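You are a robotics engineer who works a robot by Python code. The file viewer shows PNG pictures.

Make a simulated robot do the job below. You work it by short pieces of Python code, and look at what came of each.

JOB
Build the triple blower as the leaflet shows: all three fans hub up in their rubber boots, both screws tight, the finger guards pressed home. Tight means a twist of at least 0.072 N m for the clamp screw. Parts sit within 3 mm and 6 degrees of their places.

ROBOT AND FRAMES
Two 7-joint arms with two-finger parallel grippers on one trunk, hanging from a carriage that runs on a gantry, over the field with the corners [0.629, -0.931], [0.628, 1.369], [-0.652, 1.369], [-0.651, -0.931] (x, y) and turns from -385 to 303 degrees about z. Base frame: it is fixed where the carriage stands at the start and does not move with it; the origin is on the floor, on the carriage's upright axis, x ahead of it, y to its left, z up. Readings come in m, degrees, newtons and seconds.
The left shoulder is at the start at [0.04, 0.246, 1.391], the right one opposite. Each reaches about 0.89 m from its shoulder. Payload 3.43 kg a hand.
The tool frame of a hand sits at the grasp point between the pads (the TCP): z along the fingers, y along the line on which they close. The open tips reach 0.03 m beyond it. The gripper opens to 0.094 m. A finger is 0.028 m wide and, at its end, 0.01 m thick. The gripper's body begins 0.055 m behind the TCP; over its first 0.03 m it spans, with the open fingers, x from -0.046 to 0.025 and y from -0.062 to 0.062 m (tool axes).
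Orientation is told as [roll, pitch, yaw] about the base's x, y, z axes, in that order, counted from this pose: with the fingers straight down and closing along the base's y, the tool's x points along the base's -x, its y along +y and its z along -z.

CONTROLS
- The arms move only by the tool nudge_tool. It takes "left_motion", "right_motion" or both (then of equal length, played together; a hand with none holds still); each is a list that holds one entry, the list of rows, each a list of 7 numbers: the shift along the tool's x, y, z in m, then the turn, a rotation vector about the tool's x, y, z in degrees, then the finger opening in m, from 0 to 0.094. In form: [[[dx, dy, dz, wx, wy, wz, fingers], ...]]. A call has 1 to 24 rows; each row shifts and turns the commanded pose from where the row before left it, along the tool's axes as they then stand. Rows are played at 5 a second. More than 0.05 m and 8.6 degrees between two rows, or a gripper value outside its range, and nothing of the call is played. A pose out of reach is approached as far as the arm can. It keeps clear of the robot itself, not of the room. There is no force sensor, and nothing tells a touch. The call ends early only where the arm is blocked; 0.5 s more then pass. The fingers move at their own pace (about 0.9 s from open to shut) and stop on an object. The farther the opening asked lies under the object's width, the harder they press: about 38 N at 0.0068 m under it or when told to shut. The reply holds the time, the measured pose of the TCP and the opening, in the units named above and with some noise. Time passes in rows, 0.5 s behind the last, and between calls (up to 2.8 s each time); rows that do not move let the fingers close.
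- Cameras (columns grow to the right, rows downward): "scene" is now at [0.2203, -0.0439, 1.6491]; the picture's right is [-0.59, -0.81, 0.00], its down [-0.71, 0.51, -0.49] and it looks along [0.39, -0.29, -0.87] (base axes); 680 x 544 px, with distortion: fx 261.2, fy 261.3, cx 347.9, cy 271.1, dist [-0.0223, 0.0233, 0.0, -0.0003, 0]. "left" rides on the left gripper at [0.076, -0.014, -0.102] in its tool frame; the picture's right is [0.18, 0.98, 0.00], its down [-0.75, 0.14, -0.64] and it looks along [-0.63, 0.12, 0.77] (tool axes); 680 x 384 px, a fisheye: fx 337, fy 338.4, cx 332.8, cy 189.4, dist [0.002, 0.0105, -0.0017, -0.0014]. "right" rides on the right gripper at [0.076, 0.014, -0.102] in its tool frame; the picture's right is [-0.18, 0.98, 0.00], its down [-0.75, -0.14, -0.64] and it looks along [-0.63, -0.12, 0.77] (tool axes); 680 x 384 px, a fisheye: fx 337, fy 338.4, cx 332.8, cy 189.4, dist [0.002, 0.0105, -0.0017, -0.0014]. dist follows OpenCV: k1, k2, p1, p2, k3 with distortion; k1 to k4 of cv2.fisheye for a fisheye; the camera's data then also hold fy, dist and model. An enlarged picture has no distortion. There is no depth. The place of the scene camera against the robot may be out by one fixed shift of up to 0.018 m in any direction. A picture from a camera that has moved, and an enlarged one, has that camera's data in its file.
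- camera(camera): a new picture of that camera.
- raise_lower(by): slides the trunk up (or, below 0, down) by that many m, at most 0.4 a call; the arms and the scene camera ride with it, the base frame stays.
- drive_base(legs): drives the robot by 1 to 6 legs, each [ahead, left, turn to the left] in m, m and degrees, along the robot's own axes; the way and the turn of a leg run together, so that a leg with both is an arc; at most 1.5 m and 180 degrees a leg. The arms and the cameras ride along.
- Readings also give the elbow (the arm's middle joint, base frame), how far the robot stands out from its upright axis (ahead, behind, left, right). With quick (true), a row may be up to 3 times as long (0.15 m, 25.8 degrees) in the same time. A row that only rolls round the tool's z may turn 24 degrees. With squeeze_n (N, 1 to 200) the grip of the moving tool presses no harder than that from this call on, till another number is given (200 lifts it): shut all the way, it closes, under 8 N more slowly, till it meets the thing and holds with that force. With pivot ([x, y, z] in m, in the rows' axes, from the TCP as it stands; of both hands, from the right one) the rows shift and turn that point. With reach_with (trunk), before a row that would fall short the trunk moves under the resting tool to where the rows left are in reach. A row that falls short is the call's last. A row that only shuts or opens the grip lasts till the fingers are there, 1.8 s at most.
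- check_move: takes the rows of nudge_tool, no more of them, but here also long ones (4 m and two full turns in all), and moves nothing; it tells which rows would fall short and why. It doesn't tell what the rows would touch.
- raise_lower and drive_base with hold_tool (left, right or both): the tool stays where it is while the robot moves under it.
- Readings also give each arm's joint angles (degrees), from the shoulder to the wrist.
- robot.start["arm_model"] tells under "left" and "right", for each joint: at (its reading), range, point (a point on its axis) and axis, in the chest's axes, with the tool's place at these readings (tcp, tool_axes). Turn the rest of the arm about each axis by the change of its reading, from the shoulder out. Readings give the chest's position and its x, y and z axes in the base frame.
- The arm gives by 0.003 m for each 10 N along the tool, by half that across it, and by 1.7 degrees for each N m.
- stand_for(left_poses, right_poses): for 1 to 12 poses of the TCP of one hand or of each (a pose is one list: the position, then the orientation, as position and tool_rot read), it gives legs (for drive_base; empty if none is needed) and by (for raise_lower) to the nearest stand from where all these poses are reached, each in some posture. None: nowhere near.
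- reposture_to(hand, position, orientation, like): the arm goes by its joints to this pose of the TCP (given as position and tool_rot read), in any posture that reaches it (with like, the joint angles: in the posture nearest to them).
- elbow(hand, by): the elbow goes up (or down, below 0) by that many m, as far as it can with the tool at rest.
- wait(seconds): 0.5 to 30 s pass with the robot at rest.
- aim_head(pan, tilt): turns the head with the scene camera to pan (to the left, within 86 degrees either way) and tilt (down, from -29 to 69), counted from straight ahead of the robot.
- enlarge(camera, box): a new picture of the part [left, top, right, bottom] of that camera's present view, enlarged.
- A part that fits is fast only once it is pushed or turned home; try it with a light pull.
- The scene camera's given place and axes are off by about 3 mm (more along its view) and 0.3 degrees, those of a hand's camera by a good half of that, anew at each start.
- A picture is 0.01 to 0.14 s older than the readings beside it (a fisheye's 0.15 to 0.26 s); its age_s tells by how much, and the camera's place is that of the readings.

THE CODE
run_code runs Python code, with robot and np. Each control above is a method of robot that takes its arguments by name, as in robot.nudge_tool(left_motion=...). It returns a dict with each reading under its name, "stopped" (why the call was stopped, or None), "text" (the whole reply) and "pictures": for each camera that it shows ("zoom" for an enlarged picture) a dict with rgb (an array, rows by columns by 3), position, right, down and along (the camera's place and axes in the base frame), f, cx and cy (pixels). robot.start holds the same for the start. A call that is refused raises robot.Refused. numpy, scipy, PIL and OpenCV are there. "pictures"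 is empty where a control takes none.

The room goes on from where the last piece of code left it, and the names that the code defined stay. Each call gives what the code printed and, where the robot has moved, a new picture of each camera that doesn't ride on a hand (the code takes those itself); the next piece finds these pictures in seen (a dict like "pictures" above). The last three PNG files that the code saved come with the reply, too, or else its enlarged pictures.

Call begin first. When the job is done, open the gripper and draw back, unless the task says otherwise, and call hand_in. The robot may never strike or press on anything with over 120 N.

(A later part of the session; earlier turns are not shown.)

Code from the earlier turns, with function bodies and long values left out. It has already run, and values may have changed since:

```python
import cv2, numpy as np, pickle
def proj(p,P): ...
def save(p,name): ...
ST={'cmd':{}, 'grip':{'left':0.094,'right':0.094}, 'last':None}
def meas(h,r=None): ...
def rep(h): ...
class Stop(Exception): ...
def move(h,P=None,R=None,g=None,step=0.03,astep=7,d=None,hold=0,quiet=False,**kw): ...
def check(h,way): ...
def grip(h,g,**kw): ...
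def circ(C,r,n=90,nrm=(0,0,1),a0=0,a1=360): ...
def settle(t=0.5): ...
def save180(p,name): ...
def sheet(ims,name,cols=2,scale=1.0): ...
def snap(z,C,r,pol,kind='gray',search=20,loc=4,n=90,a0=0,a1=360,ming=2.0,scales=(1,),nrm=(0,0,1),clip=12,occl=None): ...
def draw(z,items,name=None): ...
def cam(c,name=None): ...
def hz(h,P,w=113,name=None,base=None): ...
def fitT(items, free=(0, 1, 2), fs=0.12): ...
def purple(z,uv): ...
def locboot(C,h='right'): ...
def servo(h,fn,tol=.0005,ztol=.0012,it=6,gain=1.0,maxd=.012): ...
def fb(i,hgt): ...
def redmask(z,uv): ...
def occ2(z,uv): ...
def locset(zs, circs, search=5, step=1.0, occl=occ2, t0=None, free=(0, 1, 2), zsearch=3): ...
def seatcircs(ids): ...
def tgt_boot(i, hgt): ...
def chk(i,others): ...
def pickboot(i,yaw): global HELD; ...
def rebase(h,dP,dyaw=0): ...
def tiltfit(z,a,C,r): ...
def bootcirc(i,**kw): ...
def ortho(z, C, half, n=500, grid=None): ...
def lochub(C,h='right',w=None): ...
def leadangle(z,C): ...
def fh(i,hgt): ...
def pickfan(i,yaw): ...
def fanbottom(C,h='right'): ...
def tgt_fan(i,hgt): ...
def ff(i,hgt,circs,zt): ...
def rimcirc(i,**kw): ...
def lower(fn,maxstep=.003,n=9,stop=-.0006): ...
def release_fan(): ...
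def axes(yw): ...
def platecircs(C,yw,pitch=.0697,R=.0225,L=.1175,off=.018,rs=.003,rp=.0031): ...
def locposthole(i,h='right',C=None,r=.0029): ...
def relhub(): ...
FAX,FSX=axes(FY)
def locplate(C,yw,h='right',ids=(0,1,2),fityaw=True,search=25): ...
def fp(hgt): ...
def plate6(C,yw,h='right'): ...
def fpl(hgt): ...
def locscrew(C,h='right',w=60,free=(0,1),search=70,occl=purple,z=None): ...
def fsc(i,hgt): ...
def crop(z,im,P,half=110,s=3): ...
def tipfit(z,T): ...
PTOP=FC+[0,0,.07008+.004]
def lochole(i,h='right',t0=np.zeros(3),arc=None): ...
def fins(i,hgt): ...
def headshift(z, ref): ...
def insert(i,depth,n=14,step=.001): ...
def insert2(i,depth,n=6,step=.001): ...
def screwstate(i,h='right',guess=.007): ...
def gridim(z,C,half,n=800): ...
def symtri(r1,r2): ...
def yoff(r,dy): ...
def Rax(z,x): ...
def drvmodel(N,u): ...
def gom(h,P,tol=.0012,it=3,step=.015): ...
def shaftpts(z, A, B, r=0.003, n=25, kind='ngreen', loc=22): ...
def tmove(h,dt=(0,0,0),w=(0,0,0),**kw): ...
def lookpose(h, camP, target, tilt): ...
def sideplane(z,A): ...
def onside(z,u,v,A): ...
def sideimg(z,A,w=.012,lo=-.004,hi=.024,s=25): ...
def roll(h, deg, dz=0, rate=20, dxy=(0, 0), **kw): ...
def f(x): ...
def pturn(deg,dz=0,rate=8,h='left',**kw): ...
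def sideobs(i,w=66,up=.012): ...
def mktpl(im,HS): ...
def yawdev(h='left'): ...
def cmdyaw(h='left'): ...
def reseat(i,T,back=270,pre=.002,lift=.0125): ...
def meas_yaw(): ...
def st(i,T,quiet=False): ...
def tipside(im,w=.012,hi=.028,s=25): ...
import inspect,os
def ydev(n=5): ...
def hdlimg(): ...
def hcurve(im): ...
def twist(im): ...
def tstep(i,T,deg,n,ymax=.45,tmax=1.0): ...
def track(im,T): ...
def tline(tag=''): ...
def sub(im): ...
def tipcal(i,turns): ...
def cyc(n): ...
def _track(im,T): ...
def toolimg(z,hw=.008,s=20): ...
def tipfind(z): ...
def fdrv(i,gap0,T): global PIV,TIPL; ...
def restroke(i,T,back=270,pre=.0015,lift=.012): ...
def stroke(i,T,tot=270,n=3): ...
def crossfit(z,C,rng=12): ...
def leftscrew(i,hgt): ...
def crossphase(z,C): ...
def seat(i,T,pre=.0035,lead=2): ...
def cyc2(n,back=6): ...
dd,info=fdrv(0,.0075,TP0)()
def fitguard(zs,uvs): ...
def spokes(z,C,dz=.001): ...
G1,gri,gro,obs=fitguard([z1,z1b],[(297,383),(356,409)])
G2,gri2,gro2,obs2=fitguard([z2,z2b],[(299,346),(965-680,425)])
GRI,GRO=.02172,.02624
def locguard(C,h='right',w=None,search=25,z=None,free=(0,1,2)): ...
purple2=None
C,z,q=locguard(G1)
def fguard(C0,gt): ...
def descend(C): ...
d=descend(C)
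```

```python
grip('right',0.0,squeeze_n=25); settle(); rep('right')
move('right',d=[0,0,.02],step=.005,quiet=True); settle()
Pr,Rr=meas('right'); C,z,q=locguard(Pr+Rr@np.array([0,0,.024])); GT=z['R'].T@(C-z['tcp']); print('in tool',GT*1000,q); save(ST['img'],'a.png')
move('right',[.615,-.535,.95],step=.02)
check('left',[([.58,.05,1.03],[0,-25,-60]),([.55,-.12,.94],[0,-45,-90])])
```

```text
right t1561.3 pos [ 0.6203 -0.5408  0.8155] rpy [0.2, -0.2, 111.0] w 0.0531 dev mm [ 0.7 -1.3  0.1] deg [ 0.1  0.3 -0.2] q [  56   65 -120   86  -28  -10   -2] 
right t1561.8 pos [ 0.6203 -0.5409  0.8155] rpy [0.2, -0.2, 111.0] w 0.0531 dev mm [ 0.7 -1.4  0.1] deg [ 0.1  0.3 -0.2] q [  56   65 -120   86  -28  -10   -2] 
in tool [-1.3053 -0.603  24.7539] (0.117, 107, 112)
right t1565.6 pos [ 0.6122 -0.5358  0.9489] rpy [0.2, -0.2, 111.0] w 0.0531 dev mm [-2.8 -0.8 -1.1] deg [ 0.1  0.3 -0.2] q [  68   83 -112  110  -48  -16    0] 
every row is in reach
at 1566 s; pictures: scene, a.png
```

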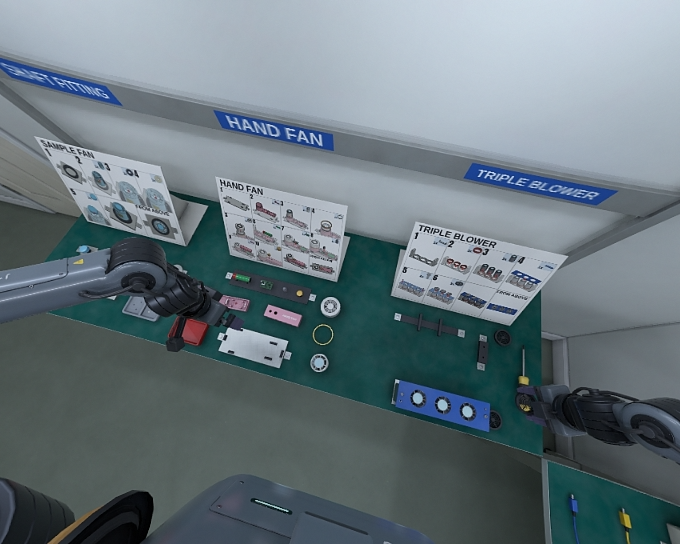

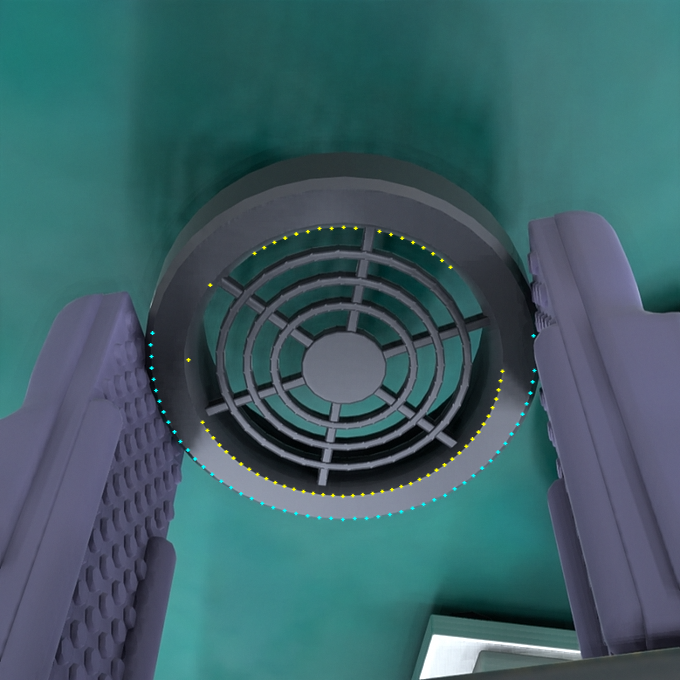

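```python
move('left',[.58,.05,1.03],[0,-25,-60],quiet=True); move('left',[.55,-.11,.94],[0,-45,-90],step=.02)
HOLE=[PTOP+FAX*.06968*(i-1) for i in range(3)]; print(HOLE)
move('right',[HOLE[0][0],HOLE[0][1],.955],step=.025); settle()
Pr,Rr=meas('right'); G=Pr+Rr@GT
zl=hz('left',G-[0,0,.005],130); save180(zl,'a.png'); save180(cam('left'),'b.png')
C,z,q=locguard(G); print('in tool',z['R'].T@(C-z['tcp'])*1000,q); save(ST['img'],'c.png')
```

```text
left t1570.4 pos [ 0.5526 -0.1111  0.94  ] rpy [0.3, -44.8, -90.0] w 0.0935 dev mm [ 2.6 -1.1  0. ] deg [ 0.2 -0.2  0.2] q [ 37  38 -98 114 -18 -24  36] 
[array([ 0.5478, -0.2706,  0.8662]), array([ 0.5493, -0.3403,  0.8662]), array([ 0.5507, -0.4099,  0.8662])]
right t1573.1 pos [ 0.5484 -0.2741  0.957 ] rpy [0.2, -0.3, 110.9] w 0.0531 dev mm [ 0.6 -3.5  2. ] deg [ 0.2  0.3 -0.3] q [  65   47 -115  129  -64  -40   56] 
in tool [-0.4369 -0.3913 23.7491] (0.086, 75, 75)
at 1574 s; pictures: scene, a.png, b.png, c.png
```

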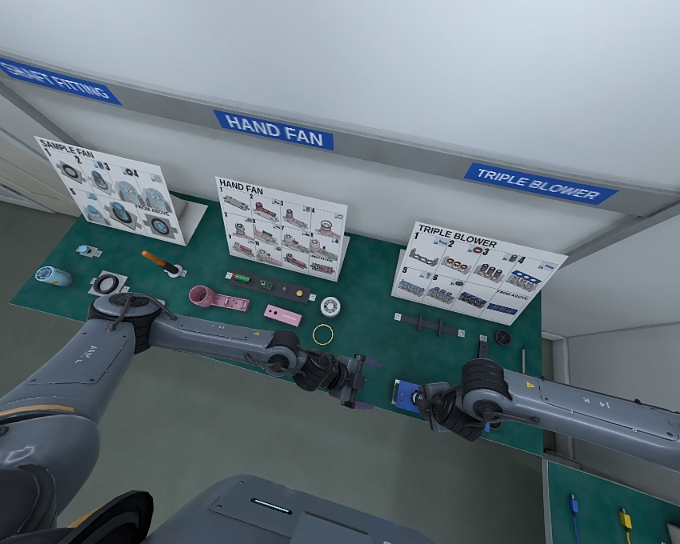

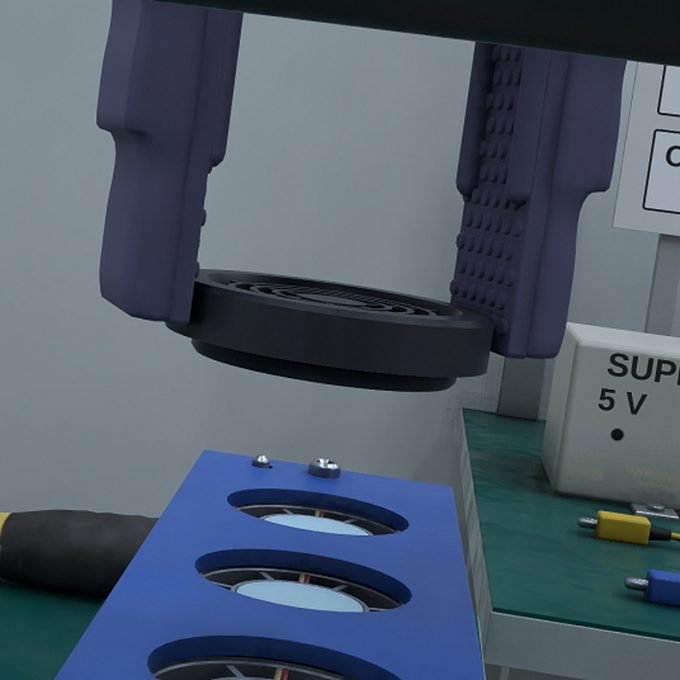

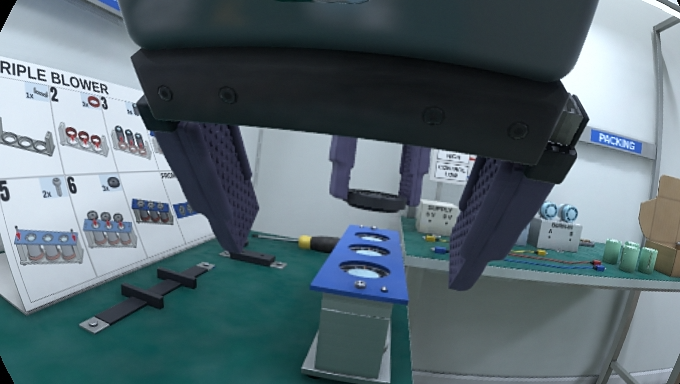

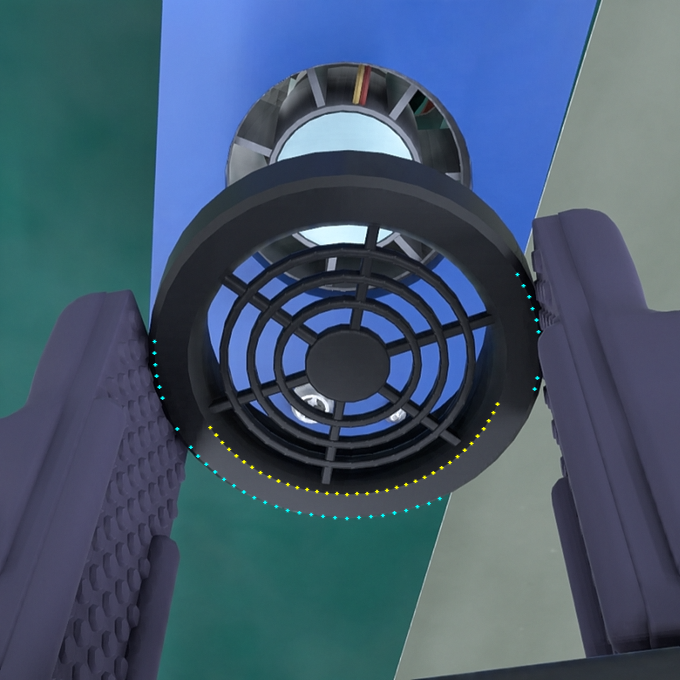

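```python
Pr,Rr=z['tcp'],z['R']; G=Pr+Rr@np.array([-.0005,-.0004,.024]); nz=-Rr[:,2]
def gmodel(G,nz,n=48): return [circ(G,GRO,n,nz),circ(G-nz*.0085,.0271,n,nz),circ(G-nz*.0125,.0222,n,nz)]
zl=hz('left',G-[0,0,.006],95)
a=draw(zl,gmodel(G,nz))[::-1,::-1]; b=draw(z,gmodel(G,nz)+[circ(G,GRI,48,nz)])
g_=(255*(np.clip(zl['rgb'][::-1,::-1]/120.,0,1))**.8).astype(np.uint8)
sheet([np.ascontiguousarray(a),b],'a.png',2,1); save(cv2.resize(g_[200:480],None,fx=2.4,fy=2.4,interpolation=cv2.INTER_CUBIC),'b.png')
```

```text
at 1574 s; pictures: a.png, b.png
```

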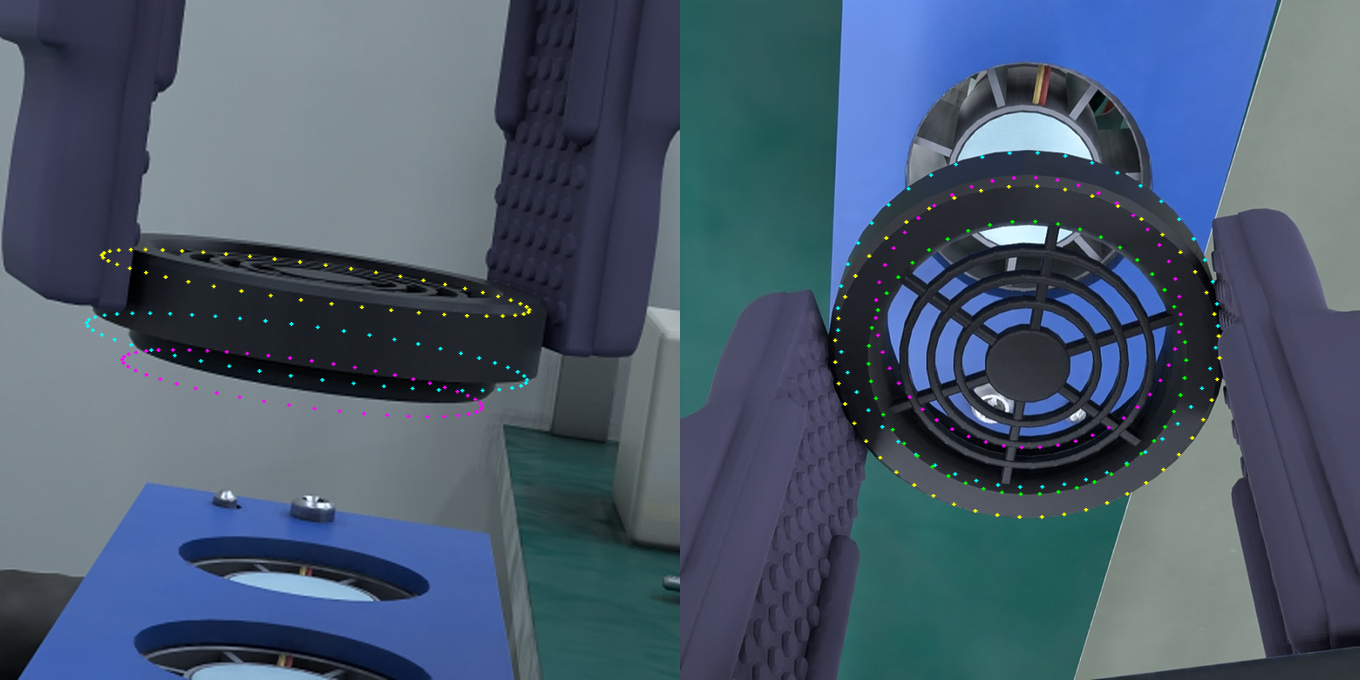

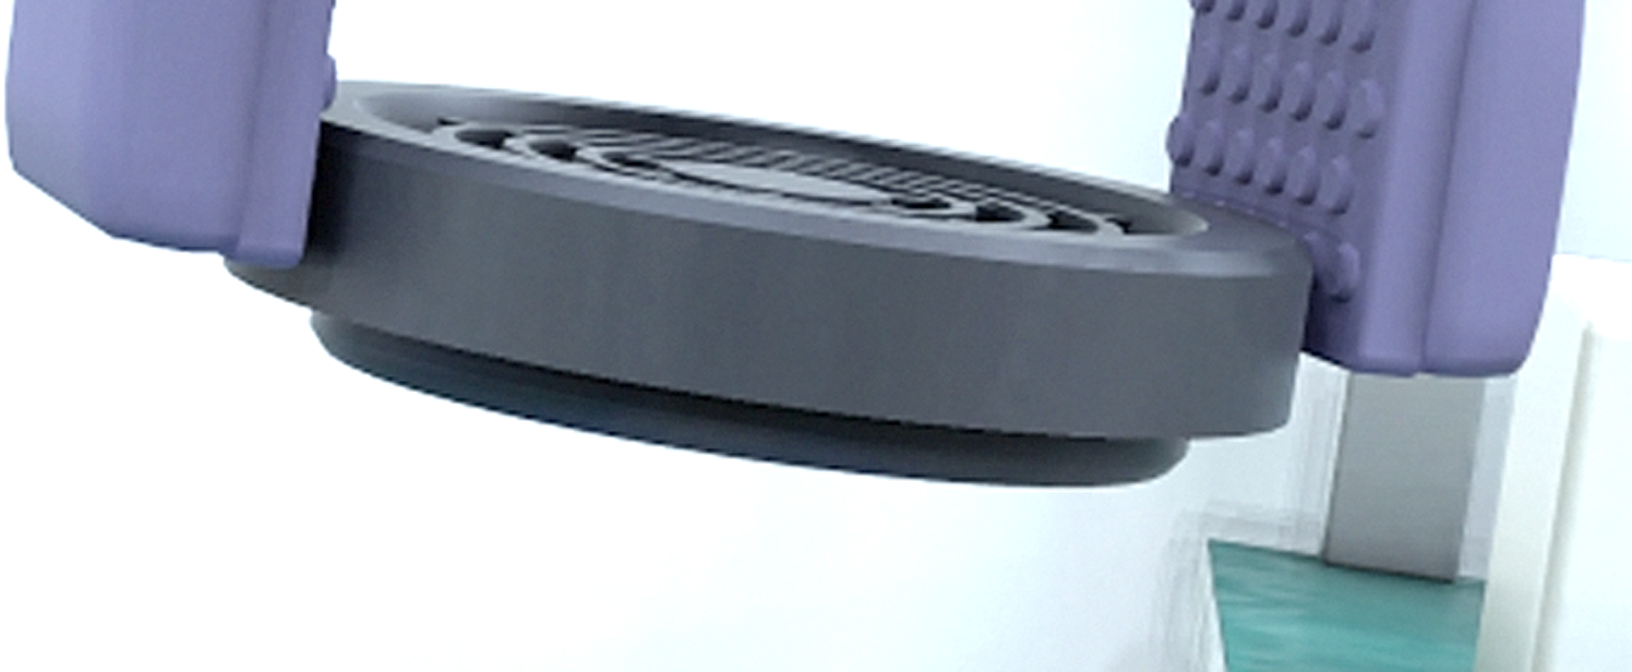

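```python
GT=np.array([-.0005,-.0004,.024]); RH=.02304
def gmask(z,grow=7):
    G=z['tcp']+z['R']@GT; nz=-z['R'][:,2]; pts=np.vstack([proj(z,circ(G,.0271,60,nz)),proj(z,circ(G-nz*.0085,.0271,60,nz))]).astype(np.int32)
    m=np.zeros((680,680),np.uint8); cv2.fillConvexPoly(m,cv2.convexHull(pts),1); return cv2.dilate(m,np.ones((2*grow+1,)*2,np.uint8))>0
def keep(z,p,m):
    ij=np.clip(np.round(p).astype(int),0,679); return p[~m[ij[:,1],ij[:,0]]]
def holepts(z,C,search):
    return snap(z,C,RH,1,'blue',search=search,loc=4,ming=3,n=120,occl=purple)
def fhole(i,h):
    def fn():
        T=ST.setdefault('HT',np.zeros(3)); j=i+1; z=hz('right',(HOLE[i]+HOLE[j])/2+T+[0,-.008,0],250); m=gmask(z)
        a=holepts(z,HOLE[j]+T,15); t=fitT([(z,a,HOLE[j]+T,RH)])[0]; T=T+t
        a=keep(z,holepts(z,HOLE[j]+T,0),m); b=keep(z,holepts(z,HOLE[i]+T,0),m)
        t,rms,nn,N=fitT([(z,a,HOLE[j]+T,RH)]+([(z,b,HOLE[i]+T,RH)] if len(b)>8 else [])); T=T+t; ST['HT']=T
        S=z['tcp']+z['R']@(GT+[0,0,.0125]); ST['img']=draw(z,[a,b] if len(b) else [a]); d=HOLE[i]+T+[0,0,h]-S
        return d,('T',np.round(T*1000,2),round(rms,3),nn,N,len(b))
    return fn
ST['HT']=np.zeros(3)
Pr,Rr=meas('right'); S=Pr+Rr@(GT+[0,0,.0125]); move('right',d=HOLE[0]+[0,0,.012]-S,step=.01,quiet=True); settle()
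d,info=fhole(0,.010)(); print(d*1000,info); save(ST['img'],'a.png')
zl=hz('left',HOLE[0]+[0,0,.012],110); save180(zl,'b.png')
```

```text
[ 1.6039 -0.7058 -1.4408] ('T', array([-0.07,  1.11,  0.1 ]), 0.068, 69, 69, 21)
at 1576 s; pictures: scene, a.png, b.png
```

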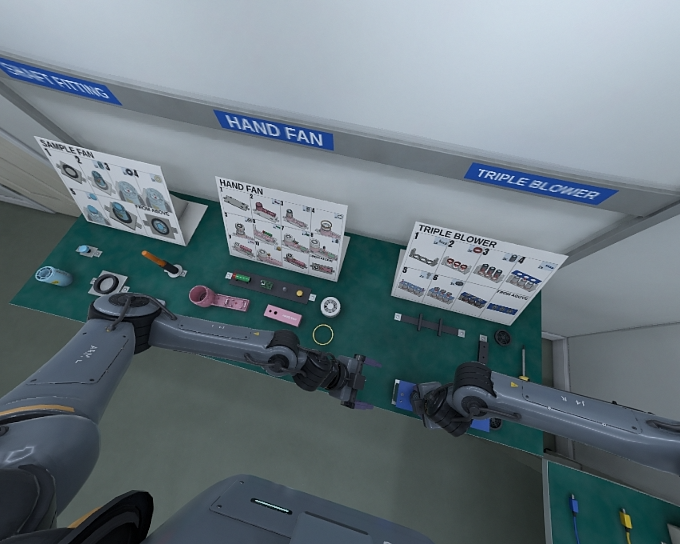

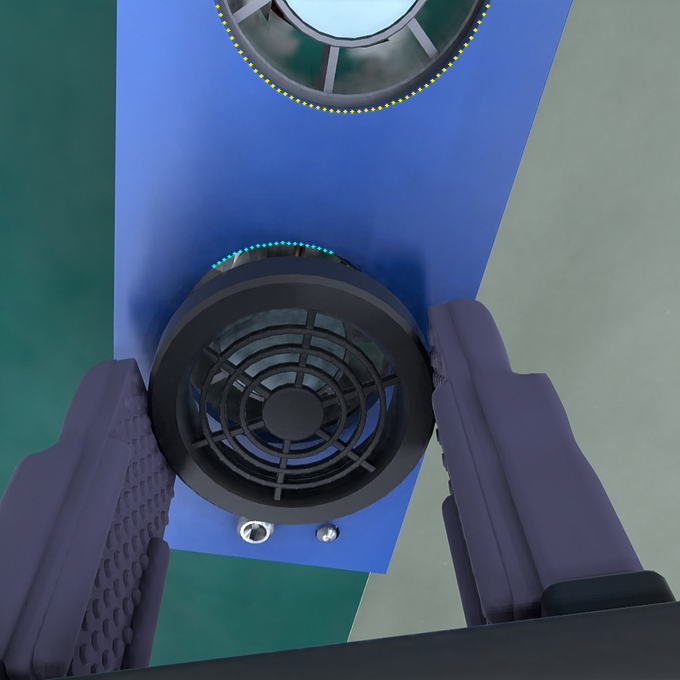

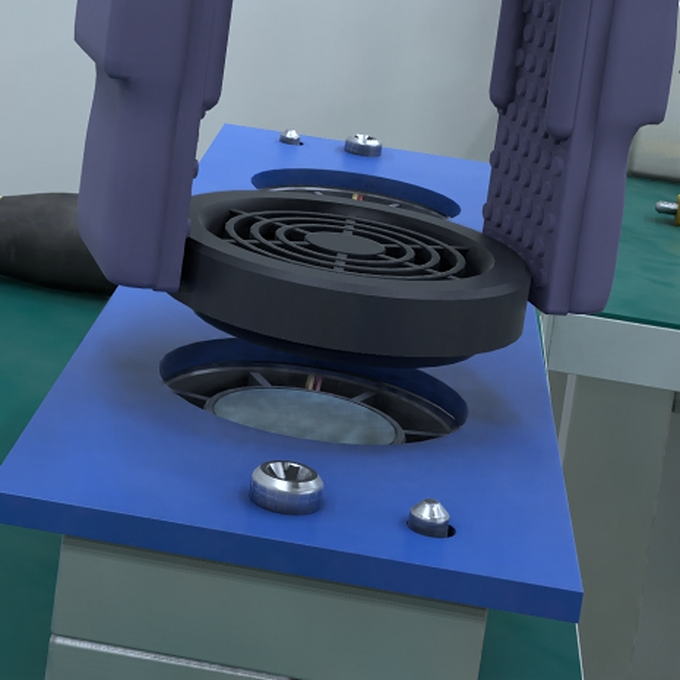

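```python
servo('right',fhole(0,.006),tol=.0006,ztol=.0015,gain=.8,it=4)
servo('right',fhole(0,.002),tol=.0005,ztol=.001,gain=.8,it=6)
d,info=fhole(0,.002)(); print(d*1000,info); save(ST['img'],'a.png'); rep('right')
zl=hz('left',HOLE[0]+[0,0,.006],100); save180(zl,'b.png')
```

```text
servo 0 [ 1.54 -0.78 -5.44] ('T', array([-0.03,  1.03,  0.1 ]), 0.075, 69, 69, 21)
  servo 1 [ 1.    0.92 -1.6 ] ('T', array([ 0.18,  1.39, -0.79]), 0.048, 52, 52, 0)
  servo 2 [-0.35 -0.81 -0.05] ('T', array([ 0.04,  1.38, -0.38]), 0.043, 50, 50, 0)
  servo 3 [ 0.75 -0.48 -0.1 ] ('T', array([-1.23,  1.55, -0.71]), 0.054, 50, 50, 0)
  servo 0 [ 0.68 -0.49 -4.  ] ('T', array([-1.19,  1.53, -0.61]), 0.054, 50, 50, 0)
  servo 1 [ 0.47  0.46 -1.02] ('T', array([-0.44,  1.96, -1.22]), 0.057, 52, 52, 0)
  servo 2 [-0.42 -0.94 -0.09] ('T', array([ 0.12,  1.16, -0.71]), 0.05, 50, 50, 0)
  servo 3 [0.59 0.45 0.29] ('T', array([-0.03,  1.75, -1.72]), 0.068, 52, 52, 0)
  servo 4 [-0.5   0.05  0.24] ('T', array([ 0.17,  0.81, -1.11]), 0.05, 52, 52, 0)
  servo 5 [-0.31 -0.87  0.06] ('T', array([-0.74,  2.11, -0.52]), 0.049, 50, 50, 0)
[-0.2972 -0.8969  0.1177] ('T', array([-0.73,  2.09, -0.46]), 0.049, 50, 50, 0)
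right t1584.7 pos [ 0.5491 -0.2696  0.9037] rpy [0.2, -0.3, 111.0] w 0.0531 dev mm [-0.3 -1.   0.7] deg [ 0.2  0.3 -0.2] q [  59   44 -118  120  -54  -42   46]
at 1585 s; pictures: scene, a.png, b.png
```

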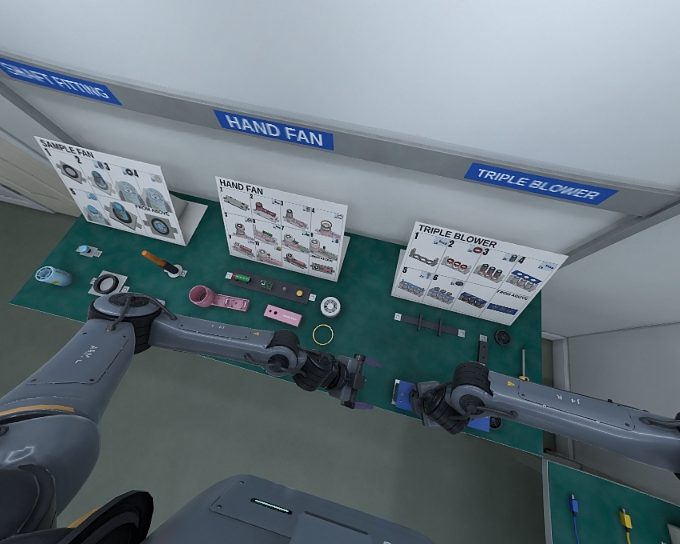

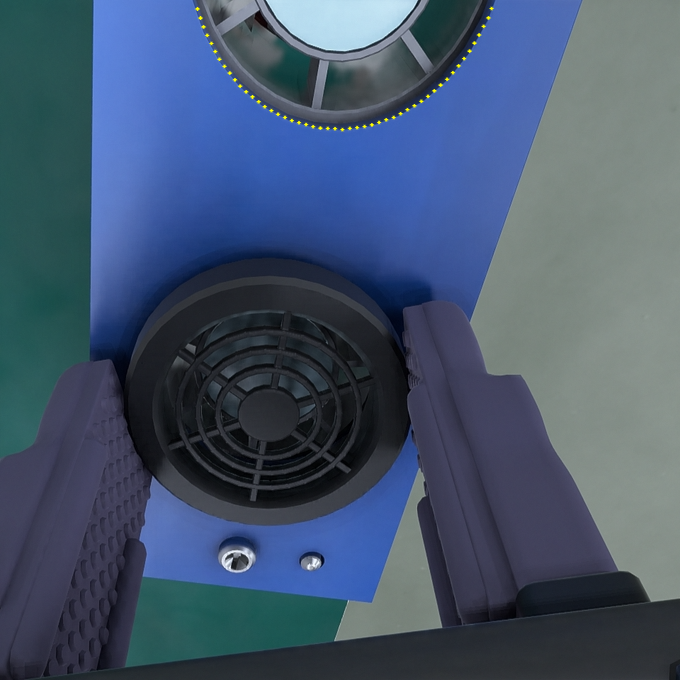

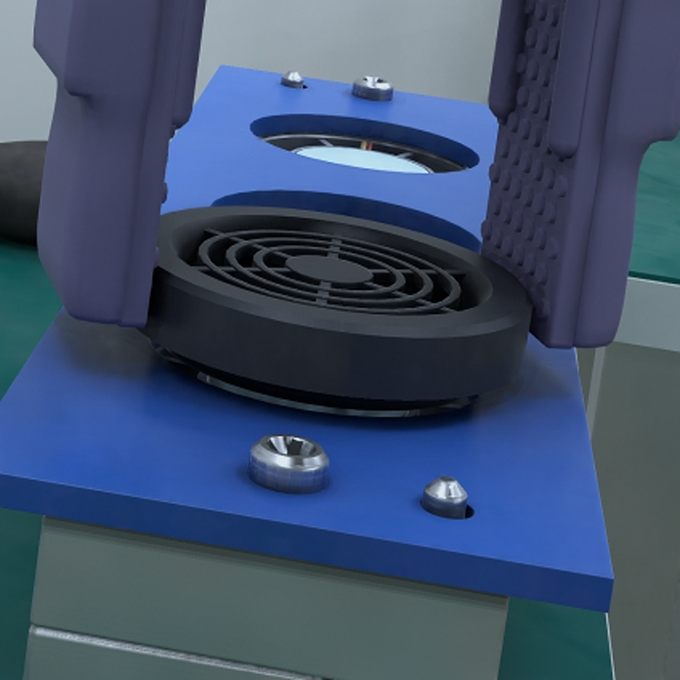

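```python
def gstate(i,fn=None):
    d,info=(fn or fhole(i,0))(); P,R=meas('right'); Pc,Rc=ST['cmd']['right']
    print('depth %.2f off %s dev %s rpy %s w %.4f'%(d[2]*1000,np.round(d[:2]*1000,2),np.round((P-Pc)*1000,1),ST['last']['right_tool_rot'],ST['last']['right_grip_width']),info); return d
ims=[]
move('right',d=[-.00015,-.0005,-.002],step=.002,quiet=True); settle(); d=gstate(0)
for k in range(3):
    move('right',d=[np.clip(d[0]*.5,-.0005,.0005),np.clip(d[1]*.5,-.0005,.0005),-.0015],step=.0015,quiet=True); settle(); d=gstate(0)
    ims.append(hz('left',HOLE[0]+[0,0,.006],100)['rgb'][::-1,::-1][170:480])
sheet(ims,'a.png',2,1.2)
```

```text
depth -0.21 off [-0.25 -0.38] dev [-0.2 -0.3  0.6] rpy [0.2, -0.3, 111.0] w 0.0531 ('T', array([-0.43,  0.96, -1.3 ]), 0.053, 52, 52, 0)
depth 1.36 off [-0.24 -0.24] dev [-0.3 -0.   0.1] rpy [0.2, -0.3, 111.0] w 0.0531 ('T', array([-0.48,  1.76, -0.77]), 0.056, 52, 52, 0)
depth 2.32 off [-0.19  0.36] dev [ 0.7 -0.   1.9] rpy [0.4, -0.3, 110.9] w 0.0531 ('T', array([-0.12,  1.62, -1.44]), 0.041, 53, 53, 0)
depth 2.22 off [-0.19  0.37] dev [ 0.8 -0.2  3.4] rpy [0.3, -0.3, 110.9] w 0.0531 ('T', array([-0.08,  1.62, -1.6 ]), 0.056, 53, 53, 0)
at 1589 s; pictures: scene, a.png
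```

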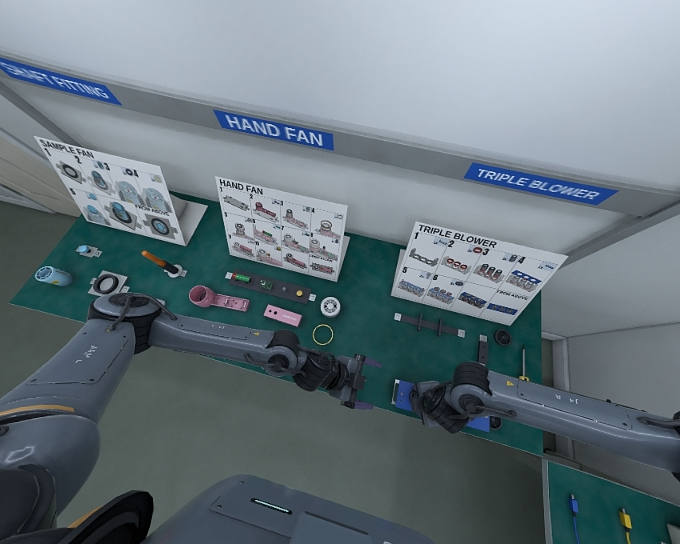

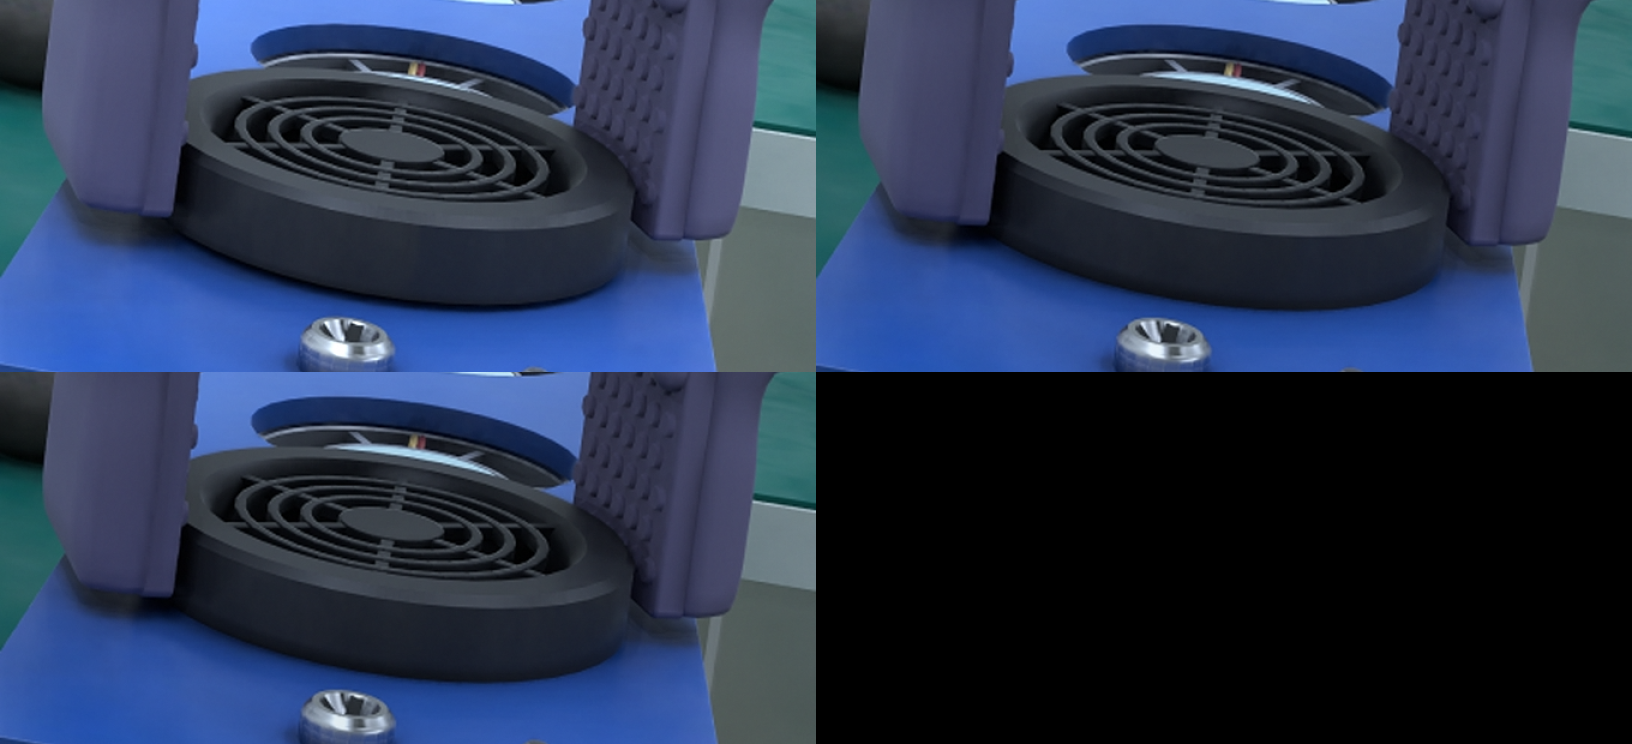

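```python
def sidev(i): return hz('left',HOLE[i]+[0,0,.004],110)
def rect(z,A,w=.04,lo=-.022,hi=.022,s=12): return sideimg(z,A,w=w,lo=lo,hi=hi,s=s)
def sub(im,t,box,rng=40):
    x0,y0,x1,y1=box; X0=max(0,x0-rng); Y0=max(0,y0-rng); m=cv2.matchTemplate(im[Y0:y1+rng,X0:x1+rng].astype(np.float32),t[y0:y1,x0:x1].astype(np.float32),cv2.TM_CCOEFF_NORMED); k=np.unravel_index(m.argmax(),m.shape)
    def par(a,b,c): return .5*(a-c)/(a-2*b+c)
    try: dy=par(m[k[0]-1,k[1]],m[k],m[k[0]+1,k[1]]); dx=par(m[k[0],k[1]-1],m[k],m[k[0],k[1]+1])
    except IndexError: dx=dy=0
    return np.array([k[1]+dx+X0-x0,k[0]+dy+Y0-y0]),m[k]
SREF=rect(sidev(0),HOLE[0]); save(SREF,'a.png'); print(SREF.shape)
```

```text
(528, 960, 3)
at 1589 s; pictures: a.png
```

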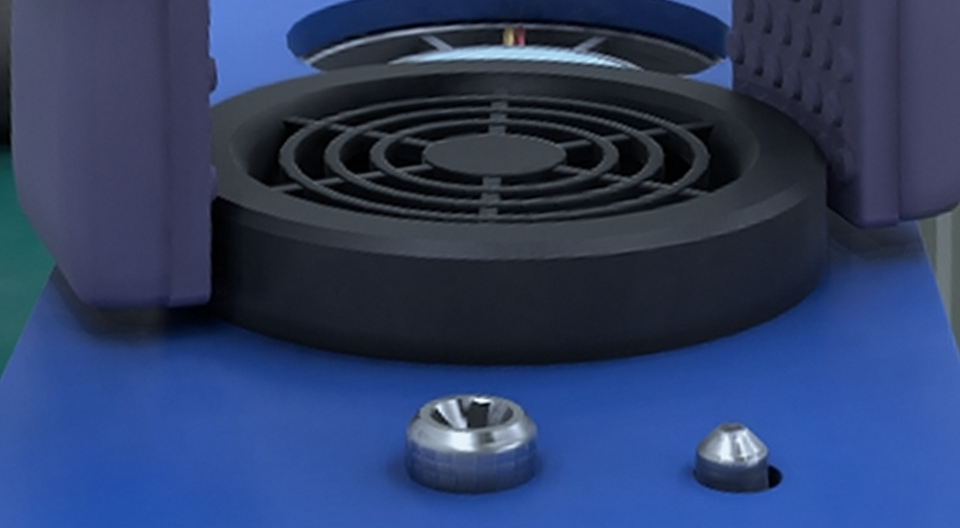

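```python
def gtrack(i,ref,gbox,rbox,fbox=None):
    im=rect(sidev(i),HOLE[i]); a,ca=sub(im,ref,gbox); b,cb=sub(im,ref,rbox); f=sub(im,ref,fbox)[0] if fbox else b
    P,R=meas('right'); print('guard sank %.2f mm (side %.2f)  finger sank %.2f  match %.2f %.2f  devz %.1f w %.4f'%((a-b)[1]/12,(a-b)[0]/12,(f-b)[1]/12,ca,cb,(P-ST['cmd']['right'][0])[2]*1000,ST['last']['right_grip_width'])); return im
GB=(330,110,680,200); RB=(395,385,790,500); FB=(110,230,215,310)
grip('right',0.0,squeeze_n=45,quiet=True); settle(); im=gtrack(0,SREF,GB,RB,FB)
for k in range(3):
    move('right',d=[0,0,-.002],step=.002,quiet=True); settle(); im=gtrack(0,SREF,GB,RB,FB)
save(im,'a.png')
```

```text
guard sank -0.02 mm (side -0.02)  finger sank -0.02  match 0.98 0.99  devz 3.3 w 0.0527
guard sank 0.01 mm (side -0.03)  finger sank -0.00  match 0.97 0.99  devz 5.3 w 0.0527
guard sank 0.05 mm (side -0.01)  finger sank 0.00  match 0.98 1.00  devz 7.3 w 0.0527
guard sank 0.09 mm (side -0.04)  finger sank 0.70  match 0.97 0.99  devz 7.0 w 0.0524
at 1593 s; pictures: scene, a.png
```

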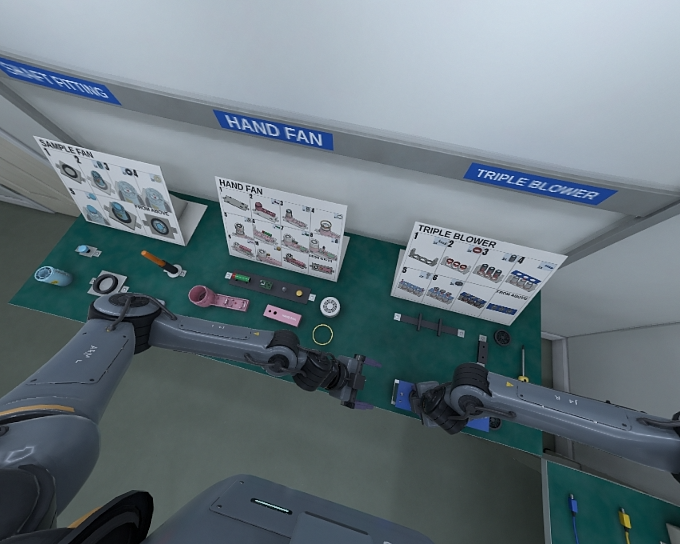

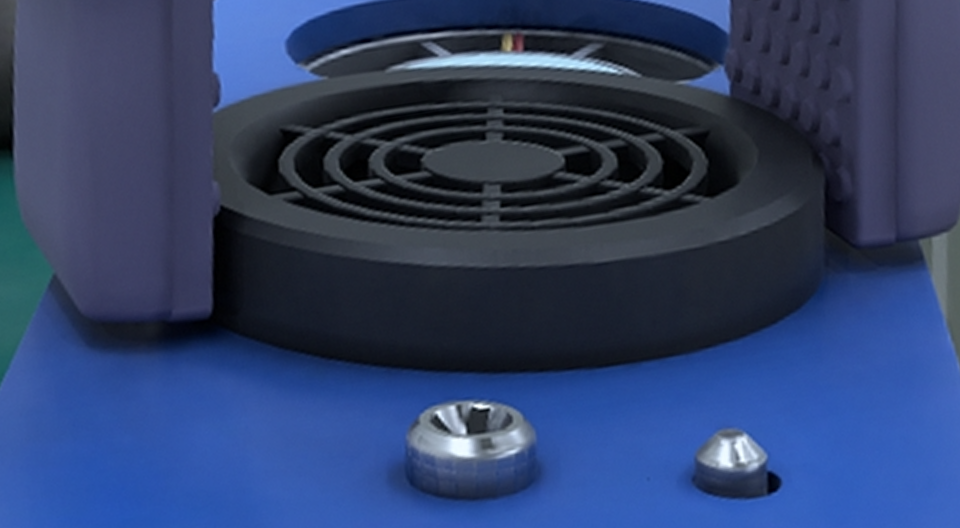

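```python
move('right',d=[0,0,.0055],step=.002,quiet=True); settle(); im=gtrack(0,SREF,GB,RB,FB)
grip('right',0.0,squeeze_n=4,quiet=True); settle(); im=gtrack(0,SREF,GB,RB,FB)
for k in range(3):
    move('right',d=[0,0,.0015],step=.0015,quiet=True); settle(); im=gtrack(0,SREF,GB,RB,FB); print('   screw at',np.round(sub(im,SREF,RB)[0]/12,2))
save(im,'a.png')
```

```text
guard sank 0.01 mm (side 0.02)  finger sank 0.65  match 0.95 0.99  devz 1.6 w 0.0524
guard sank 0.04 mm (side 0.03)  finger sank 0.72  match 0.96 0.99  devz 1.5 w 0.0535
guard sank 0.04 mm (side 0.03)  finger sank 0.73  match 0.97 0.99  devz -0.0 w 0.0535
   screw at [-1.07  1.28]
guard sank 0.04 mm (side 0.06)  finger sank 0.72  match 0.98 0.99  devz -1.4 w 0.0535
   screw at [-0.89  1.37]
guard sank -0.03 mm (side 0.04)  finger sank 0.57  match 0.96 0.99  devz -2.7 w 0.0535
   screw at [-1.14  0.03]
at 1598 s; pictures: scene, a.png
```

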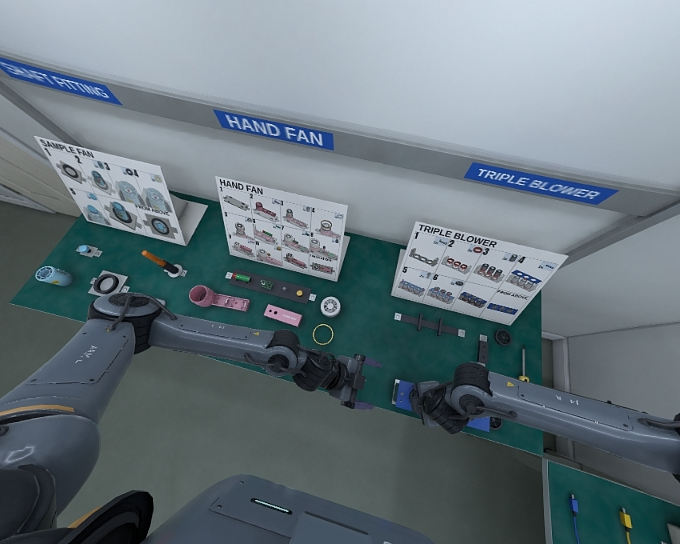

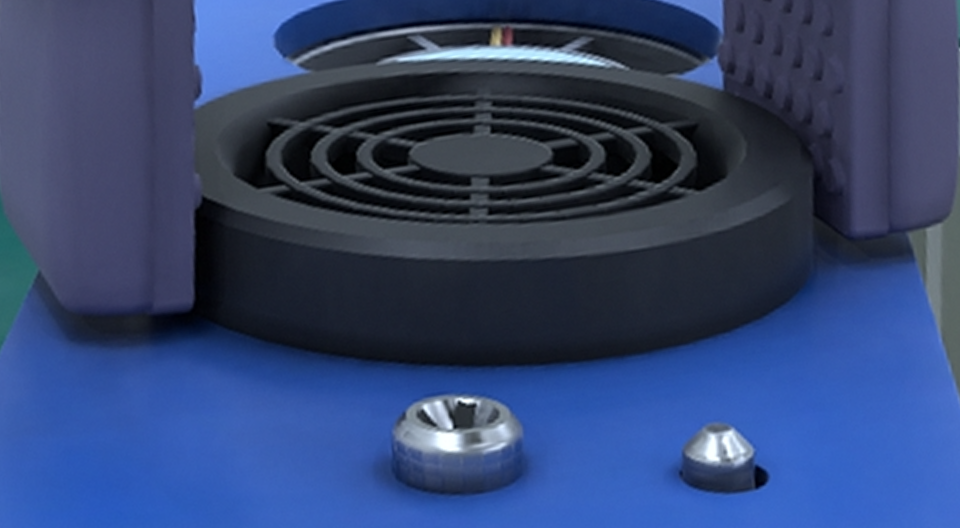

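```python
move('right',d=[0,0,-.0028],step=.0015,quiet=True); settle(); im=gtrack(0,SREF,GB,RB,FB); print('   screw at',np.round(sub(im,SREF,RB)[0]/12,2))
grip('right',.066,squeeze_n=25,quiet=True); settle()
move('right',d=[0,0,.02],step=.005,quiet=True); move('right',d=[0,0,.035],step=.012,quiet=True); settle()
C,z,q=locguard(HOLE[0]+[0,.001,.009]); print('guard 0',C,q,spokes(z,C)); save(ST['img'],'a.png'); GP0=C
move('right',[G2[0],G2[1]-.004,.95],91.2,g=.066,step=.025); move('right',[G2[0],G2[1]-.004,.885],step=.015); settle()
C,z,q=locguard(G2); print(C,q,'in tool',z['R'].T@(C-z['tcp'])*1000); save(cam('right'),'b.png')
zs=robot.enlarge(camera='scene',box=[440,360,560,456])['pictures']['zoom']; save(zs,'c.png')
```

```text
guard sank -0.01 mm (side 0.03)  finger sank 0.46  match 0.96 0.99  devz 0.1 w 0.0533
   screw at [-1.52 -0.12]
guard 0 [ 0.5488 -0.2688  0.8751] (0.048, 118, 118) (np.float64(41.1), np.int64(32), np.float64(6.5))
right t1606.7 pos [ 0.5448 -0.5242  0.9507] rpy [0.2, -0.1, 91.2] w 0.0652 dev mm [-2.9 -1.2  0.7] deg [0.1 0.2 0. ] q [  62   91 -114  119  -43  -22   17] 
right t1608.2 pos [ 0.5466 -0.5227  0.8849] rpy [0.5, 0.1, 91.2] w 0.0652 dev mm [-1.1  0.3 -0.1] deg [-0.1  0.5 -0. ] q [  57   80 -118  108  -31  -21   16] 
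[ 0.5467 -0.5186  0.7934] (0.041, 177, 177) in tool [-4.2599 -1.3829 91.9033]
at 1609 s; pictures: scene, a.png, b.png, c.png
```

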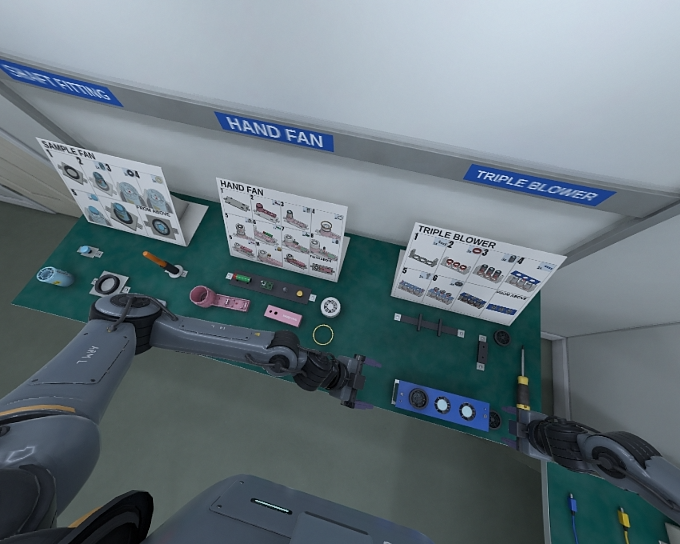

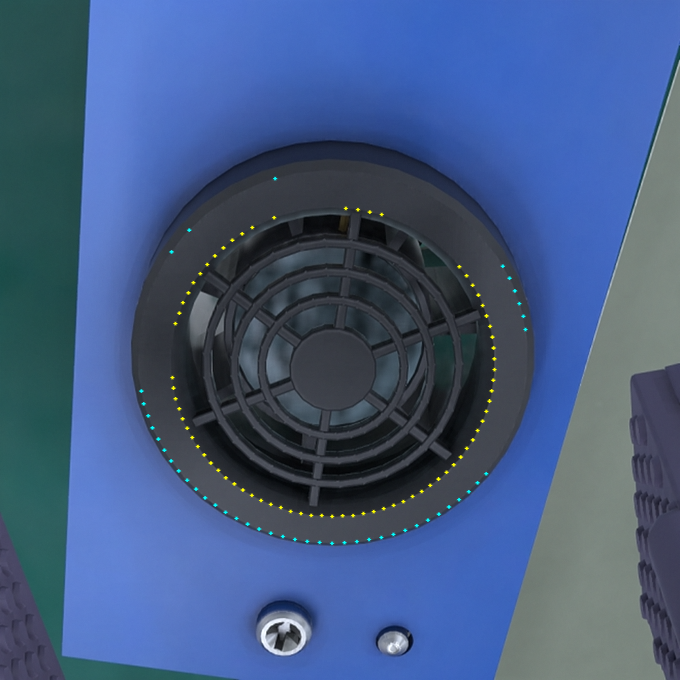

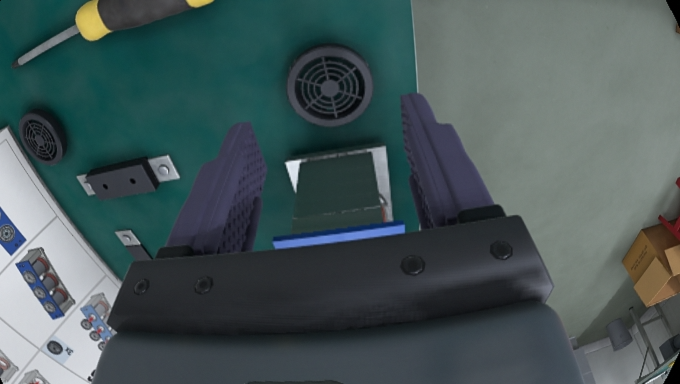

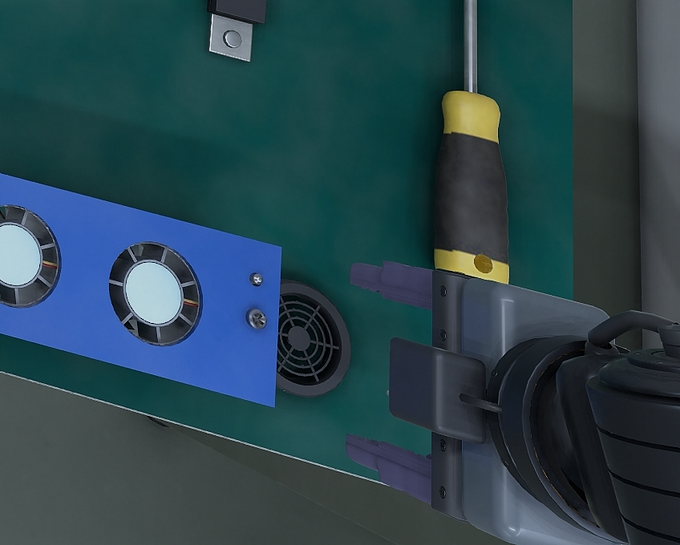

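```python
ST['G']=C; d,info=fguard(C,[0,-.00035,.058])(); move('right',d=d,step=.008,quiet=True); settle()
d=descend(C)
zs=robot.enlarge(camera='scene',box=[455,375,545,447])['pictures']['zoom']; save(zs,'c.png')
save180(hz('left',[.547,-.48,.875],70),'b.png')
```

```text
servo 0 [-0.42 -1.03 -0.1 ] (array([ 1.02,  0.09, 36.11]), (0.08, 145, 147))
  servo 1 [-0.38 -1.03 -0.1 ] (array([ 1.03,  0.05, 36.11]), (0.088, 143, 143))
  servo 2 [ 0.13  1.14 -0.06] (array([-1.14, -0.5 , 36.06]), (0.091, 149, 149))
  servo 3 [ 0.38  0.16 -0.12] (array([-0.15, -0.73, 36.11]), (0.075, 146, 147))
[ 1.2228 -0.4196 -0.3956] (array([ 0.44, -1.57, 23.89]), (0.074, 148, 149))
right t1617.3 pos [ 0.5454 -0.5182  0.8148] rpy [0.3, 0.2, 91.2] w 0.0652 dev mm [-2.1  0.2  0.7] deg [-0.2  0.3 -0. ] q [  52   69 -123   96  -22  -19   18]
at 1617 s; pictures: scene, a.png, c.png, b.png
```

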